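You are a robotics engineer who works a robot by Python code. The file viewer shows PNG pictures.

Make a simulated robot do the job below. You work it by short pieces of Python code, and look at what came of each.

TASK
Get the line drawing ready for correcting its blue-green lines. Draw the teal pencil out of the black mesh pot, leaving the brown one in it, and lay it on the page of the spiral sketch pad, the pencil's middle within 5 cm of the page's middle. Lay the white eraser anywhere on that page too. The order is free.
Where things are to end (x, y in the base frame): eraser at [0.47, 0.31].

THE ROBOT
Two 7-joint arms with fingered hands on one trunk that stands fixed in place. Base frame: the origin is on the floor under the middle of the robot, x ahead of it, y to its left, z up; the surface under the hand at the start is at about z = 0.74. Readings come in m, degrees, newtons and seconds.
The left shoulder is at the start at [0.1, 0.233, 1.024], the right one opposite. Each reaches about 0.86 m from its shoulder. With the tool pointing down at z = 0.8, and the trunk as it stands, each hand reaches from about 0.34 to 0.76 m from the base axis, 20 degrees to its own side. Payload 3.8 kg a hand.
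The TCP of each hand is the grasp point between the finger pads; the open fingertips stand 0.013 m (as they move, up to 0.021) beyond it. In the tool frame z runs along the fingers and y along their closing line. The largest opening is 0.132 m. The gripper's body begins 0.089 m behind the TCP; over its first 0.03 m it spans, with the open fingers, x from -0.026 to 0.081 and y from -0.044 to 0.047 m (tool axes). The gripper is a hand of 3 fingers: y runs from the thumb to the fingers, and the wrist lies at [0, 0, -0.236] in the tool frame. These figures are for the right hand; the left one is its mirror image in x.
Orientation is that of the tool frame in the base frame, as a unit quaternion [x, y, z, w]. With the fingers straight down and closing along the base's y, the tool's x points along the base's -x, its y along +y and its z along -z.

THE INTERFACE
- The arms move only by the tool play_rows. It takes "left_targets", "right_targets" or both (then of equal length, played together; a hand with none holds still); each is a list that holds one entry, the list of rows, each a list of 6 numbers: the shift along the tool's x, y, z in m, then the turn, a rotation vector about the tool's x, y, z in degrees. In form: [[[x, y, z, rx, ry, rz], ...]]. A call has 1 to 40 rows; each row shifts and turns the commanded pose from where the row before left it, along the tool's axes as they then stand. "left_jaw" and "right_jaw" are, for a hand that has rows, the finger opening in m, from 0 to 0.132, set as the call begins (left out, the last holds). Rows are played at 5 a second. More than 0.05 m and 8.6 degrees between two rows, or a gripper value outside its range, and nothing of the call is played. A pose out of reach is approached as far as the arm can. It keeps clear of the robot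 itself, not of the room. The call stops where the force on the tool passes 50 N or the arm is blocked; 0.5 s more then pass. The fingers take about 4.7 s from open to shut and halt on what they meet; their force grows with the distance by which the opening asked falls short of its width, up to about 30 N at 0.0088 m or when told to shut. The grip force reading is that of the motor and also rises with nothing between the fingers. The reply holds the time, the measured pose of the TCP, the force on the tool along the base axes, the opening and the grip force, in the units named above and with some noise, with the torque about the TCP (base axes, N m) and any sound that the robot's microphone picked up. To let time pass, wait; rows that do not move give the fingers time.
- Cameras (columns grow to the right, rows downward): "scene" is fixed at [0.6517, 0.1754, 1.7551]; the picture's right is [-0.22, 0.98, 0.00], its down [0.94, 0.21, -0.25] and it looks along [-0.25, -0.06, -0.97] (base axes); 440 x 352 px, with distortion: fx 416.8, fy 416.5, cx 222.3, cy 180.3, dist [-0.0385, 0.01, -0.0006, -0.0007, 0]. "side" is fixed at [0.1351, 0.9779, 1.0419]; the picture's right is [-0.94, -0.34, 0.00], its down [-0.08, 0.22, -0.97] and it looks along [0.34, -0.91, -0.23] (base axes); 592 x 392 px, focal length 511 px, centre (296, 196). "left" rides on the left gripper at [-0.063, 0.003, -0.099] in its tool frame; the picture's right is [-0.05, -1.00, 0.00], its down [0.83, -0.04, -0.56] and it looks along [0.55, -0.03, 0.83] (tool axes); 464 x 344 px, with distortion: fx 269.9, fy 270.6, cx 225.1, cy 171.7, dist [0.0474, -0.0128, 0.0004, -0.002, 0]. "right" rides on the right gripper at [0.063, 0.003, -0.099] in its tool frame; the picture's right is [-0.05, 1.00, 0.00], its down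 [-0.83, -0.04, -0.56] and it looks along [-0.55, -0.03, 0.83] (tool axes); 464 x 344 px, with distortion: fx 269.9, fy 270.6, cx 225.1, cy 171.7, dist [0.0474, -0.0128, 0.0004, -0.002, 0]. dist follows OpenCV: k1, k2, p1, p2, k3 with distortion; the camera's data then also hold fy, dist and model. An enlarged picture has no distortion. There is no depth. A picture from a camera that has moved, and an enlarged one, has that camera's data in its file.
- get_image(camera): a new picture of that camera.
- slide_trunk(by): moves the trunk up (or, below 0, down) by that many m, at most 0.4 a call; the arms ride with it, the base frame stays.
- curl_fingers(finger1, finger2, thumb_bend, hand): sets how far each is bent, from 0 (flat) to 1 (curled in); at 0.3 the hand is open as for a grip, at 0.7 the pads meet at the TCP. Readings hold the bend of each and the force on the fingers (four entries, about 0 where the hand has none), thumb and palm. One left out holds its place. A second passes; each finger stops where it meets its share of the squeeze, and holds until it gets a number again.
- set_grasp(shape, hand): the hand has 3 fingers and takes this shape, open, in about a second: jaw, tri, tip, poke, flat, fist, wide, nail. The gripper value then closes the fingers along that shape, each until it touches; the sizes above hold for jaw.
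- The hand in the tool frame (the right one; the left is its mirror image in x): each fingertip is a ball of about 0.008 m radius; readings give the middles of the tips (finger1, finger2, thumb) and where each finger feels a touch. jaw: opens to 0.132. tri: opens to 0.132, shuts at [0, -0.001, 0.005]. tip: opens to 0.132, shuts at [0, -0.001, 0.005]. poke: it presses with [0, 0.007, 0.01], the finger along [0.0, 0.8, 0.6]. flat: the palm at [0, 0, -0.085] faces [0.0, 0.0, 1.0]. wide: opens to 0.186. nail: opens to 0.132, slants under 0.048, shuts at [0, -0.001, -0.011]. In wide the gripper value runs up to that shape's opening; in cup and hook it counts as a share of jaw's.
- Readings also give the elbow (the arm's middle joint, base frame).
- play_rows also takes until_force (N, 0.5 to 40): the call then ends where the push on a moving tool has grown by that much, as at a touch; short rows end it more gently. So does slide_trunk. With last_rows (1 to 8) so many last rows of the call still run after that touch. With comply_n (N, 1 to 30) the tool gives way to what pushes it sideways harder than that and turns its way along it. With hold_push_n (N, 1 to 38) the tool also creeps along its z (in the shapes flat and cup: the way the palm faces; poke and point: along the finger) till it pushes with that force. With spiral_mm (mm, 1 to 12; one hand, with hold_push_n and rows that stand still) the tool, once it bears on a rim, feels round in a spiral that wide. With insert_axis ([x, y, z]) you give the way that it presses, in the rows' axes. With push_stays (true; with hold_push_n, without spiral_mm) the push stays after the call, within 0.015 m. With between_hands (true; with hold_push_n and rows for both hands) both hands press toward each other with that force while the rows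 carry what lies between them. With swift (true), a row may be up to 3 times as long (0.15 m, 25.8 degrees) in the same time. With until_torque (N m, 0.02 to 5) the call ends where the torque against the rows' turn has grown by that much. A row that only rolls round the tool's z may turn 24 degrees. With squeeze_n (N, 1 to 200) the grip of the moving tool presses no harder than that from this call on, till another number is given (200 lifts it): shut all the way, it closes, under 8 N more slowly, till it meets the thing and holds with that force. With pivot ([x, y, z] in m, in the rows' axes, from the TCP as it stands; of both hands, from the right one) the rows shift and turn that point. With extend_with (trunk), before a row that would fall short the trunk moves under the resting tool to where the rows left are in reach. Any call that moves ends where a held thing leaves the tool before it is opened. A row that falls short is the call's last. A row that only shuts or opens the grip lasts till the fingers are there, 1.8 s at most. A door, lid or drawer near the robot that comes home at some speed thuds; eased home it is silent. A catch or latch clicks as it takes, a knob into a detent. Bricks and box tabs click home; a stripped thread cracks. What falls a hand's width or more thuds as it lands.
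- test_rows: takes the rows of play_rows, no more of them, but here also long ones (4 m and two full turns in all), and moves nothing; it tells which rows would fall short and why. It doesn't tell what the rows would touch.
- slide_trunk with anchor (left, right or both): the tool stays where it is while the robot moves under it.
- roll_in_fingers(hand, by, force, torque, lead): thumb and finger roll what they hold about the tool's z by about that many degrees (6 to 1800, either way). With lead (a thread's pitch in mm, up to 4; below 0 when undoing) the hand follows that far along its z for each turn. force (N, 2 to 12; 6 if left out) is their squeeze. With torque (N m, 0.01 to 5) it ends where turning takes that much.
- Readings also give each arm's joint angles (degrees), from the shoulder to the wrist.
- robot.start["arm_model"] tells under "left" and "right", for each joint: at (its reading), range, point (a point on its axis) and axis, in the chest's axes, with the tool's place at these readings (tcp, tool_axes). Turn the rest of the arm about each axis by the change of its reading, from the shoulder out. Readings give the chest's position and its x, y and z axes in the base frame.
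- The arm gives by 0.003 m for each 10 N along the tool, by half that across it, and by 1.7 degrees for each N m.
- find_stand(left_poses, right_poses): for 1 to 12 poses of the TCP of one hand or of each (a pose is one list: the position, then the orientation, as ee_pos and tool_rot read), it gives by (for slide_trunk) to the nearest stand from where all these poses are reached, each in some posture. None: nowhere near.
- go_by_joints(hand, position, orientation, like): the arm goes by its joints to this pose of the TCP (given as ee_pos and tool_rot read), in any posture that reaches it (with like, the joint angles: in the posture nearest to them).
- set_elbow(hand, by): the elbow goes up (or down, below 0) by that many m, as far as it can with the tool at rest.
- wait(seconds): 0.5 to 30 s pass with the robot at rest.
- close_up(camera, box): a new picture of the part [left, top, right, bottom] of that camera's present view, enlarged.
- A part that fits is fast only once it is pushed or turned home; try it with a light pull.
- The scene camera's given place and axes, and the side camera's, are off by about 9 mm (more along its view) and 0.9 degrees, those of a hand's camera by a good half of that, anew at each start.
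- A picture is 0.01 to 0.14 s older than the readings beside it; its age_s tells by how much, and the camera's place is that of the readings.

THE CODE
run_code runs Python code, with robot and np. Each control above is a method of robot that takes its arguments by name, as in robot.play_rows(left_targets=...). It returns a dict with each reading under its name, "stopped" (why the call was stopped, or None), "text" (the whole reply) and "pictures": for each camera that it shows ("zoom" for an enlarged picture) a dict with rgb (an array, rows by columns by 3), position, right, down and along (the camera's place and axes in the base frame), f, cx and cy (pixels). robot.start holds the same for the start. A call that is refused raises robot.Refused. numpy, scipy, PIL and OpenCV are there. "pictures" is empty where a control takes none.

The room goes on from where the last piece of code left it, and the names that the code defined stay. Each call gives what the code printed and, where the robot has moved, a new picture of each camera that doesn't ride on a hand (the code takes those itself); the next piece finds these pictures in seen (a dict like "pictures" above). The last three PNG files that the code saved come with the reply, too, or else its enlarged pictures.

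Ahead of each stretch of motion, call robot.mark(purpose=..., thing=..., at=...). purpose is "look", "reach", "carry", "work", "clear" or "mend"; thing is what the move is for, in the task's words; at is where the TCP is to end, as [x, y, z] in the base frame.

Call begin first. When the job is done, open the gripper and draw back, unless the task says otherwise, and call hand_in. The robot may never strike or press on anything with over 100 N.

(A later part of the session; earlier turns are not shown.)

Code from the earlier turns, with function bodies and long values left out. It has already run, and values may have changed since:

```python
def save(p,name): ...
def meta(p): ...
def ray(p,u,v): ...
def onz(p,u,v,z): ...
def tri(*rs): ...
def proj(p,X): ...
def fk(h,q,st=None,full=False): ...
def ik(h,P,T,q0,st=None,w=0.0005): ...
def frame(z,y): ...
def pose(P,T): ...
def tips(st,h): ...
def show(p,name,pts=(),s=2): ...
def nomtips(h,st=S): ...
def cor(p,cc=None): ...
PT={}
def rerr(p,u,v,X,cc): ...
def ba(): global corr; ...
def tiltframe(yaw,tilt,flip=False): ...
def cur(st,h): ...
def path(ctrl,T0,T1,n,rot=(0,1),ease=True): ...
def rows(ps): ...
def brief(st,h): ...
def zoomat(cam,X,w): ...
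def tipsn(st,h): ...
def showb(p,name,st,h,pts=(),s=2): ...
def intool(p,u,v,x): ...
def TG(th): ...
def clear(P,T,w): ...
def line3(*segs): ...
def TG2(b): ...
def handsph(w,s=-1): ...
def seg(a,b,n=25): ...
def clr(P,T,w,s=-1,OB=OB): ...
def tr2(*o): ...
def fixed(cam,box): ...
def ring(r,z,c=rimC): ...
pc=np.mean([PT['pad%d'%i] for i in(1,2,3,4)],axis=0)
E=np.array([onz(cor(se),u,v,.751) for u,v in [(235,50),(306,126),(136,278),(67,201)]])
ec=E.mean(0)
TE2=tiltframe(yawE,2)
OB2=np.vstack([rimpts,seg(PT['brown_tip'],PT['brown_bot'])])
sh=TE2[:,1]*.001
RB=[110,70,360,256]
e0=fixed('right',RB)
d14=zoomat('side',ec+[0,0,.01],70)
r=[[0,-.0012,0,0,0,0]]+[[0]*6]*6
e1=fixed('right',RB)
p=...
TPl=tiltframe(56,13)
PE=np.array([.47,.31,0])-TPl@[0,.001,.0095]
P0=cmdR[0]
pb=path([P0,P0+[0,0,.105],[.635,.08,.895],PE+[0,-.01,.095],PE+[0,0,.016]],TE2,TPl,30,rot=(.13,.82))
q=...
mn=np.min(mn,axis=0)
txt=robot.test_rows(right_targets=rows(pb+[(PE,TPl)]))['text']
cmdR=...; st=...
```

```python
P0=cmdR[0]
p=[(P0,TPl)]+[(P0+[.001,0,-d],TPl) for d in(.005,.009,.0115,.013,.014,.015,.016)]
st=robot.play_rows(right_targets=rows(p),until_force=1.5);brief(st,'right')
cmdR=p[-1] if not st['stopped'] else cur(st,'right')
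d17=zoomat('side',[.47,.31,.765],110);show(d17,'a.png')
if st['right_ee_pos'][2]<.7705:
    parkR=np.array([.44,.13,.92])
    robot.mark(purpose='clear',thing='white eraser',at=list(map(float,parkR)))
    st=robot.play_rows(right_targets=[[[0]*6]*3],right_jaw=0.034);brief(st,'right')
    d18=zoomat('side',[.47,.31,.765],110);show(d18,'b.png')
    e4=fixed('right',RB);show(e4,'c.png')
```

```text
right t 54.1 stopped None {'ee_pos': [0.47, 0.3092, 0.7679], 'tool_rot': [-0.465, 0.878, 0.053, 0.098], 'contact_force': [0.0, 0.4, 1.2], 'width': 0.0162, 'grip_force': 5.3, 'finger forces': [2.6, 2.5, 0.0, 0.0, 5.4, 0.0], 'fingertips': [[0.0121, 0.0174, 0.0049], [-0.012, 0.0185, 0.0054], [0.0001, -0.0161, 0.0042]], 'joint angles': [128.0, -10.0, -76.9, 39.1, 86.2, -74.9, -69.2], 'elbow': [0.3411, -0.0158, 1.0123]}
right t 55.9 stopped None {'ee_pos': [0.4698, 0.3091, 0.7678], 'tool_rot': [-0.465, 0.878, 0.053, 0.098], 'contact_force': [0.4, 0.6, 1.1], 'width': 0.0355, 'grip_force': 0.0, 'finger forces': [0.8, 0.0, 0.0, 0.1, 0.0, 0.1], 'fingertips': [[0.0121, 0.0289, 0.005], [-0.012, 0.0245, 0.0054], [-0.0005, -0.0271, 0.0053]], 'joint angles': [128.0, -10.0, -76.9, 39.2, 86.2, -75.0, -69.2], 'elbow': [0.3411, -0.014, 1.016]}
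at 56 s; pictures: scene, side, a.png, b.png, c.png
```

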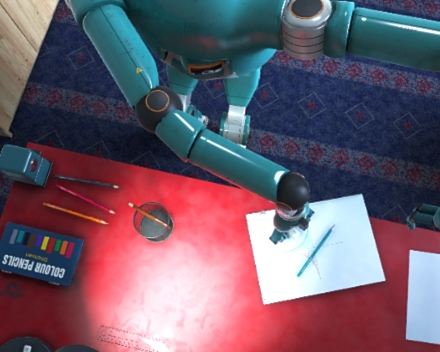

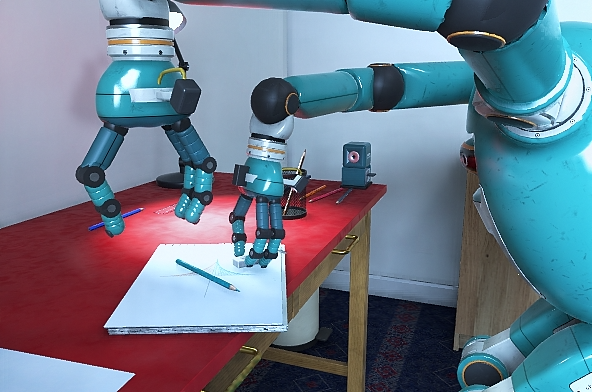

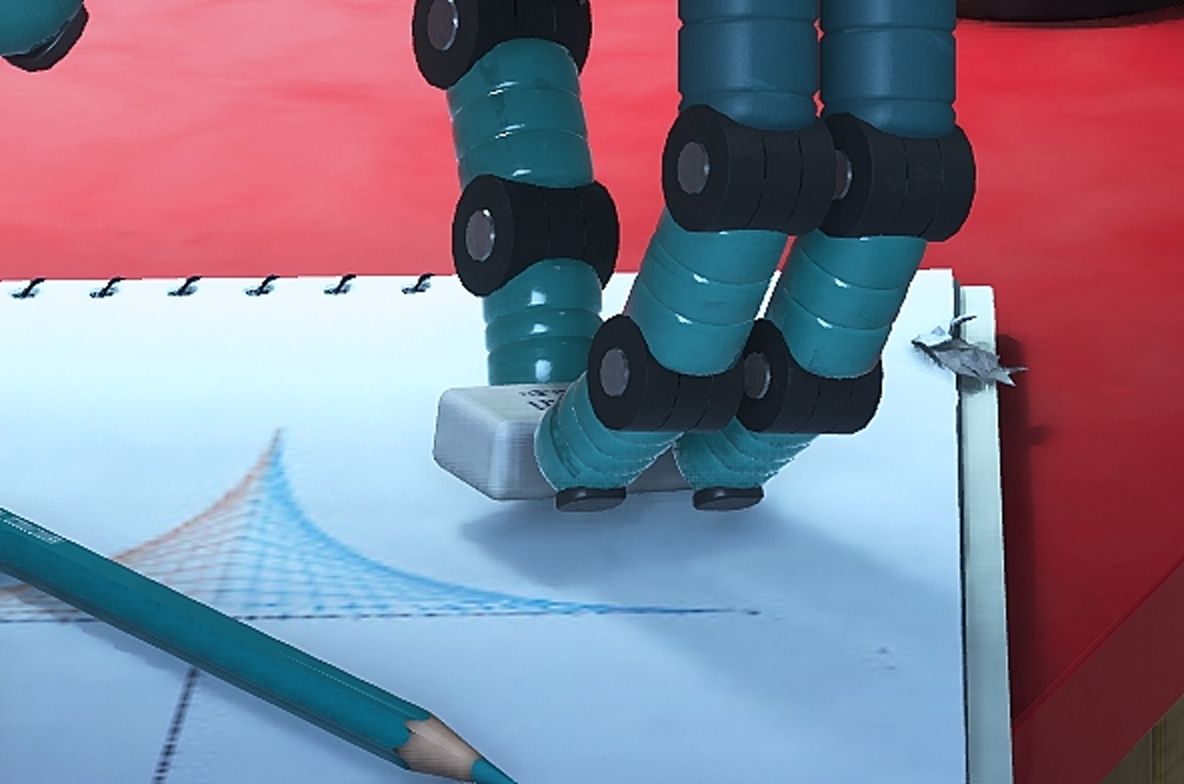

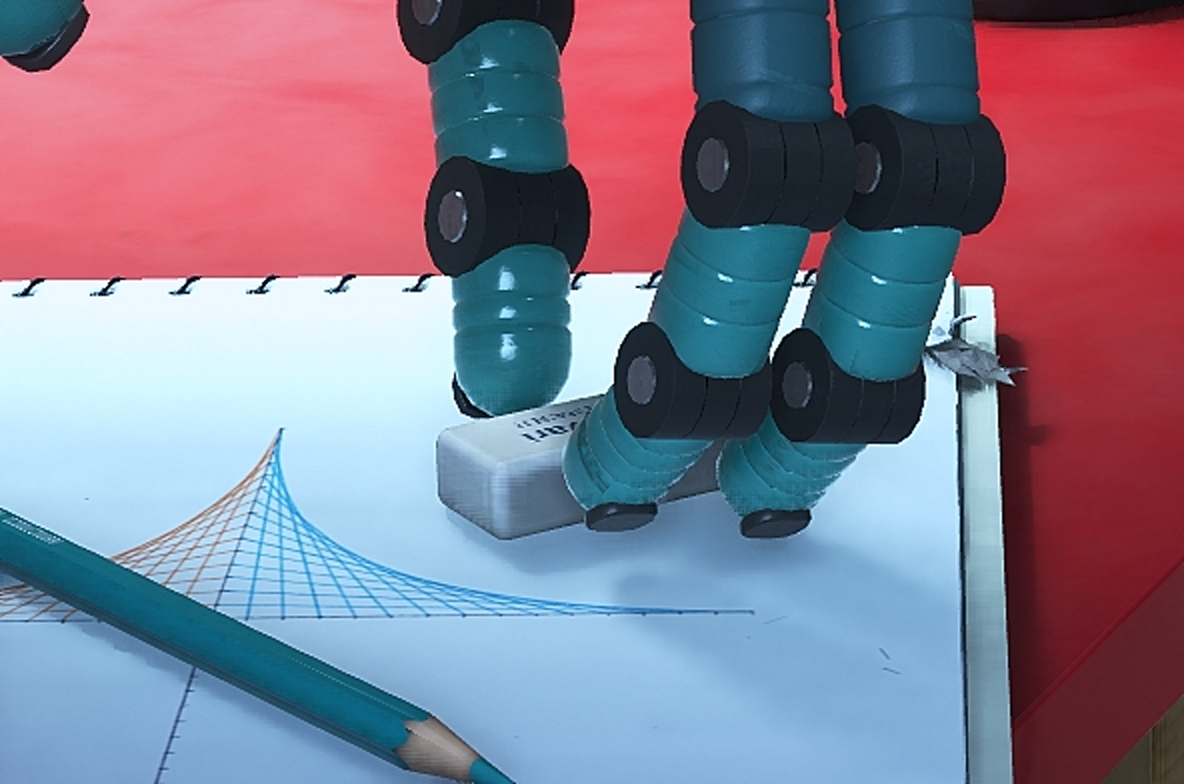

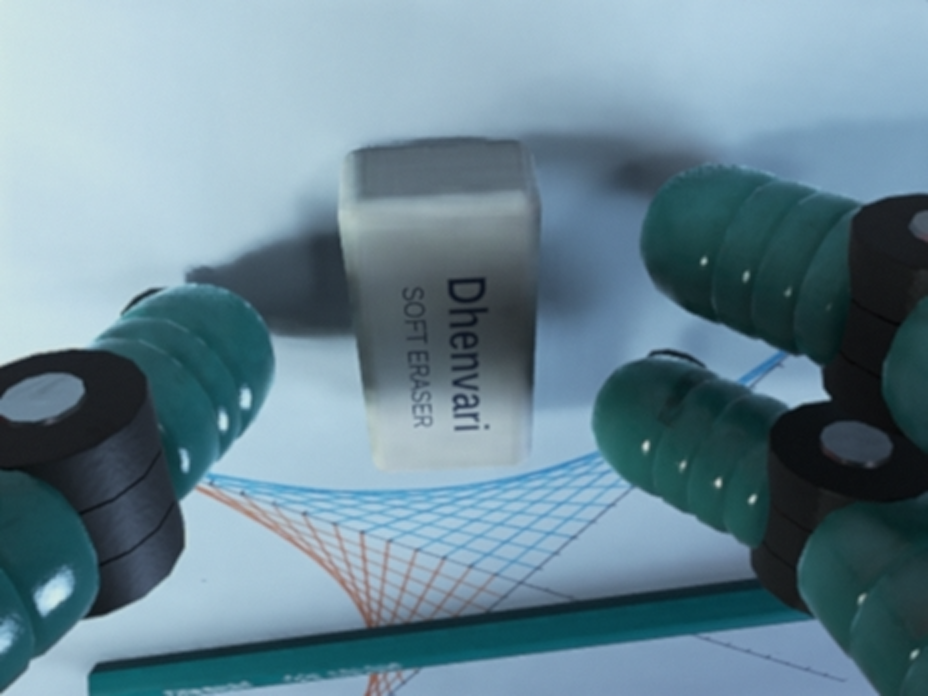

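```python
P0=cmdR[0];parkR=np.array([.44,.12,.92])
p=path([P0,P0-TPl[:,2]*.12,parkR],TPl,TPl,13)
print([clr(P,T,.07,1,OB2)[0] for P,T in p])
txt=robot.test_rows(right_targets=rows(p))['text'];print(txt)
if txt.startswith('every'):
    st=robot.play_rows(right_targets=rows(p),right_jaw=0.07);cmdR=p[-1];brief(st,'right')
sf=fixed('scene',[230,180,400,316]);show(cor(sf),'a.png',[pc,[.47,.31,.76]]+[PT['pad%d'%i] for i in(1,2,3,4)])
df=fixed('side',[230,135,350,230]);show(df,'b.png')
df2=fixed('side',[95,225,305,345]);show(cor(df2),'c.png',[pc,[.47,.31,.76]])
```

```text
[np.float64(205.0), np.float64(205.0), np.float64(204.0), np.float64(203.0), np.float64(201.0), np.float64(195.0), np.float64(181.0), np.float64(165.0), np.float64(149.0), np.float64(135.0), np.float64(122.0), np.float64(111.0), np.float64(103.0), np.float64(99.0)]
every row is in reach
right fingertips at the last pose, as now bent (base frame): [[0.409, 0.128, 0.911], [0.426, 0.145, 0.917], [0.462, 0.106, 0.914]]
right t 59.0 stopped None {'ee_pos': [0.4391, 0.1215, 0.9187], 'tool_rot': [-0.465, 0.878, 0.053, 0.099], 'contact_force': [0.5, -0.5, 0.0], 'width': 0.0697, 'grip_force': 0.2, 'finger forces': [0.0, 0.0, 0.0, 0.0, 0.0, 0.0], 'fingertips': [[0.0128, 0.0426, 0.0054], [-0.0124, 0.0435, 0.0054], [0.0001, -0.043, 0.0045]], 'joint angles': [132.3, 31.7, -68.8, 96.9, 95.9, -87.3, -50.1], 'elbow': [0.4131, -0.2198, 1.103]}
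at 59 s; pictures: scene, side, a.png, b.png, c.png
```

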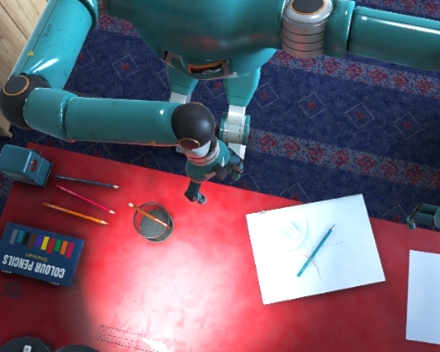

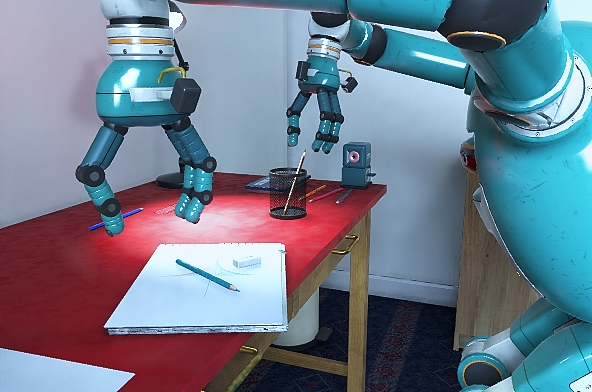

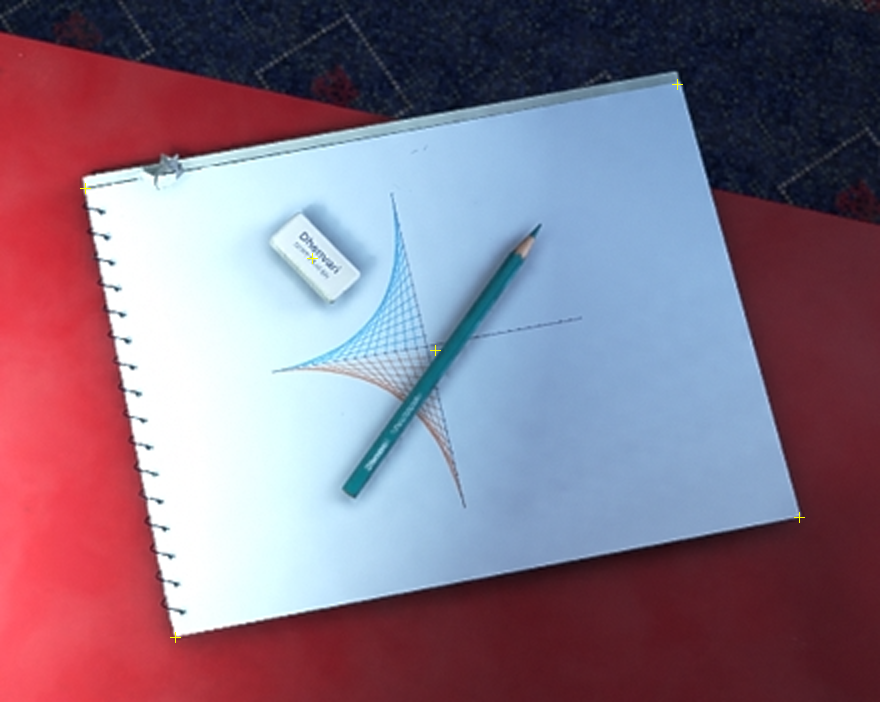

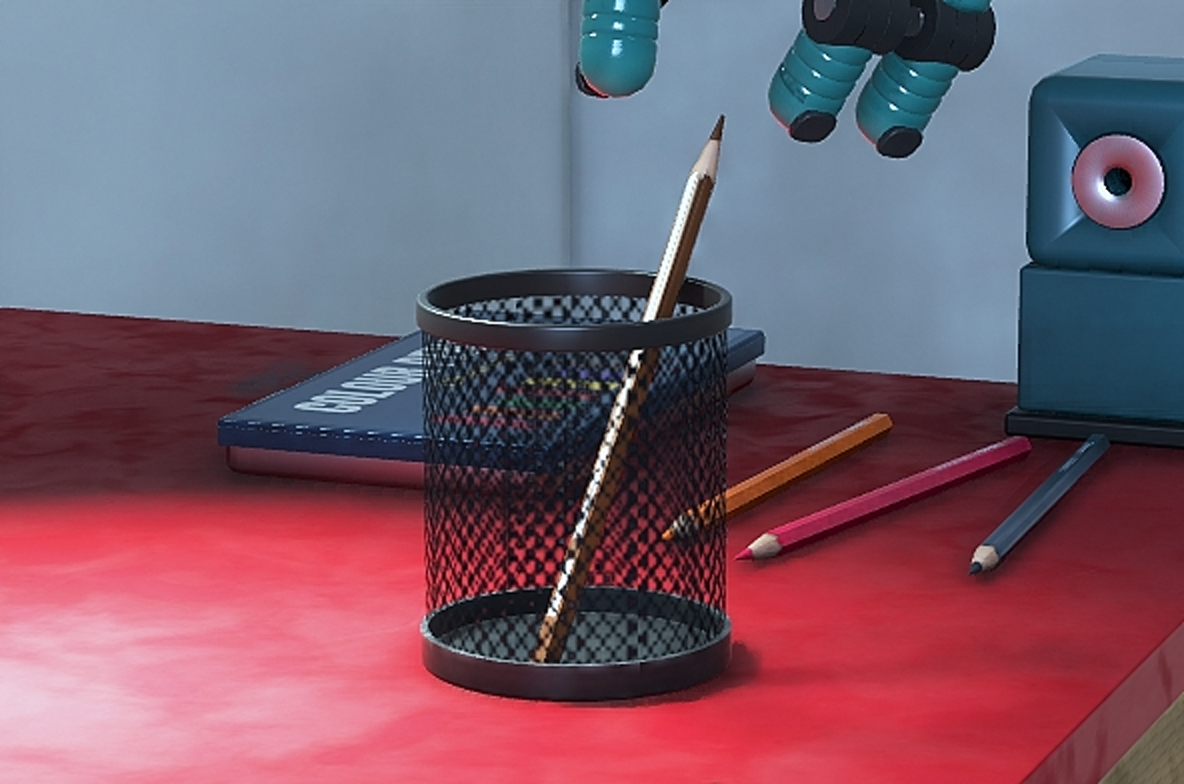

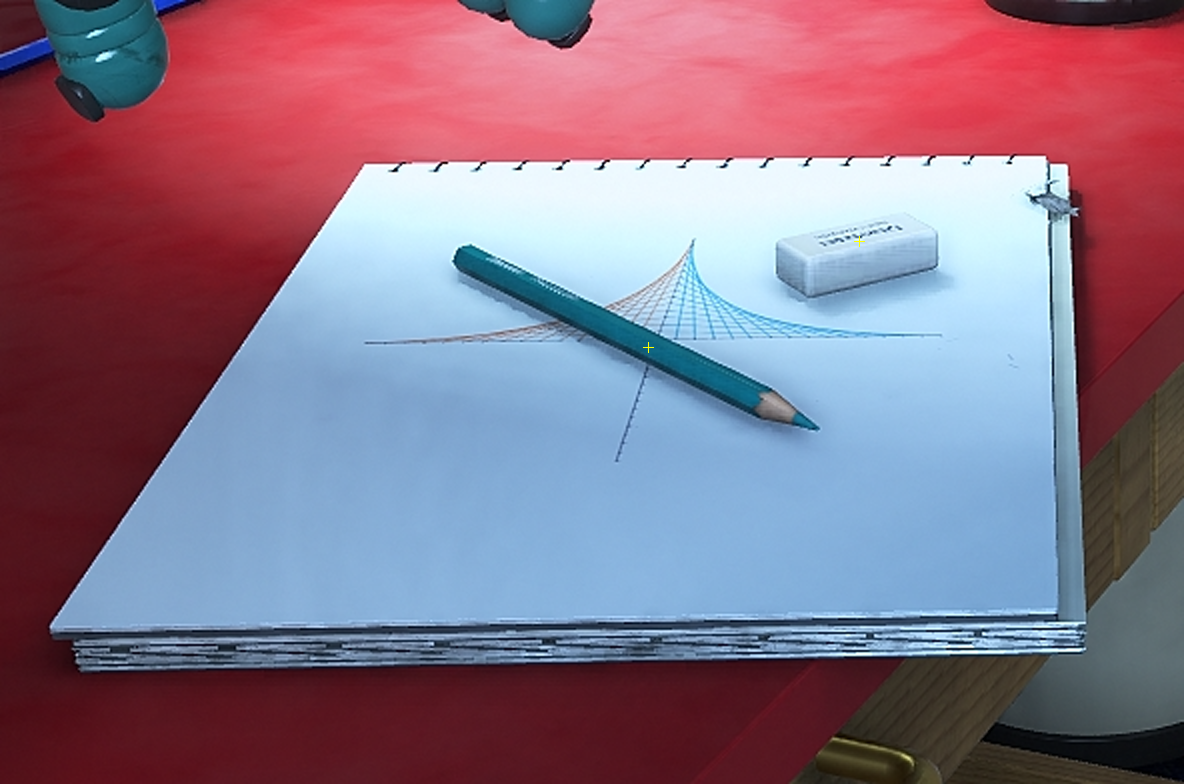

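```python
m=(onz(cor(sf),270,112,.754)+onz(cor(sf),174.5,247,.754))/2
print('pencil middle',m,'from page middle',np.linalg.norm((m-pc)[:2]))
print('eraser',onz(cor(sf),157.5,128,.761))
```

```text
pencil middle [0.5012 0.3812 0.754 ] from page middle 0.005813028321713169
eraser [0.4692 0.3114 0.761 ]
at 59 s; pictures: none, as the robot has not moved
```

Request:
hand_in()

```text
Handed in.
```

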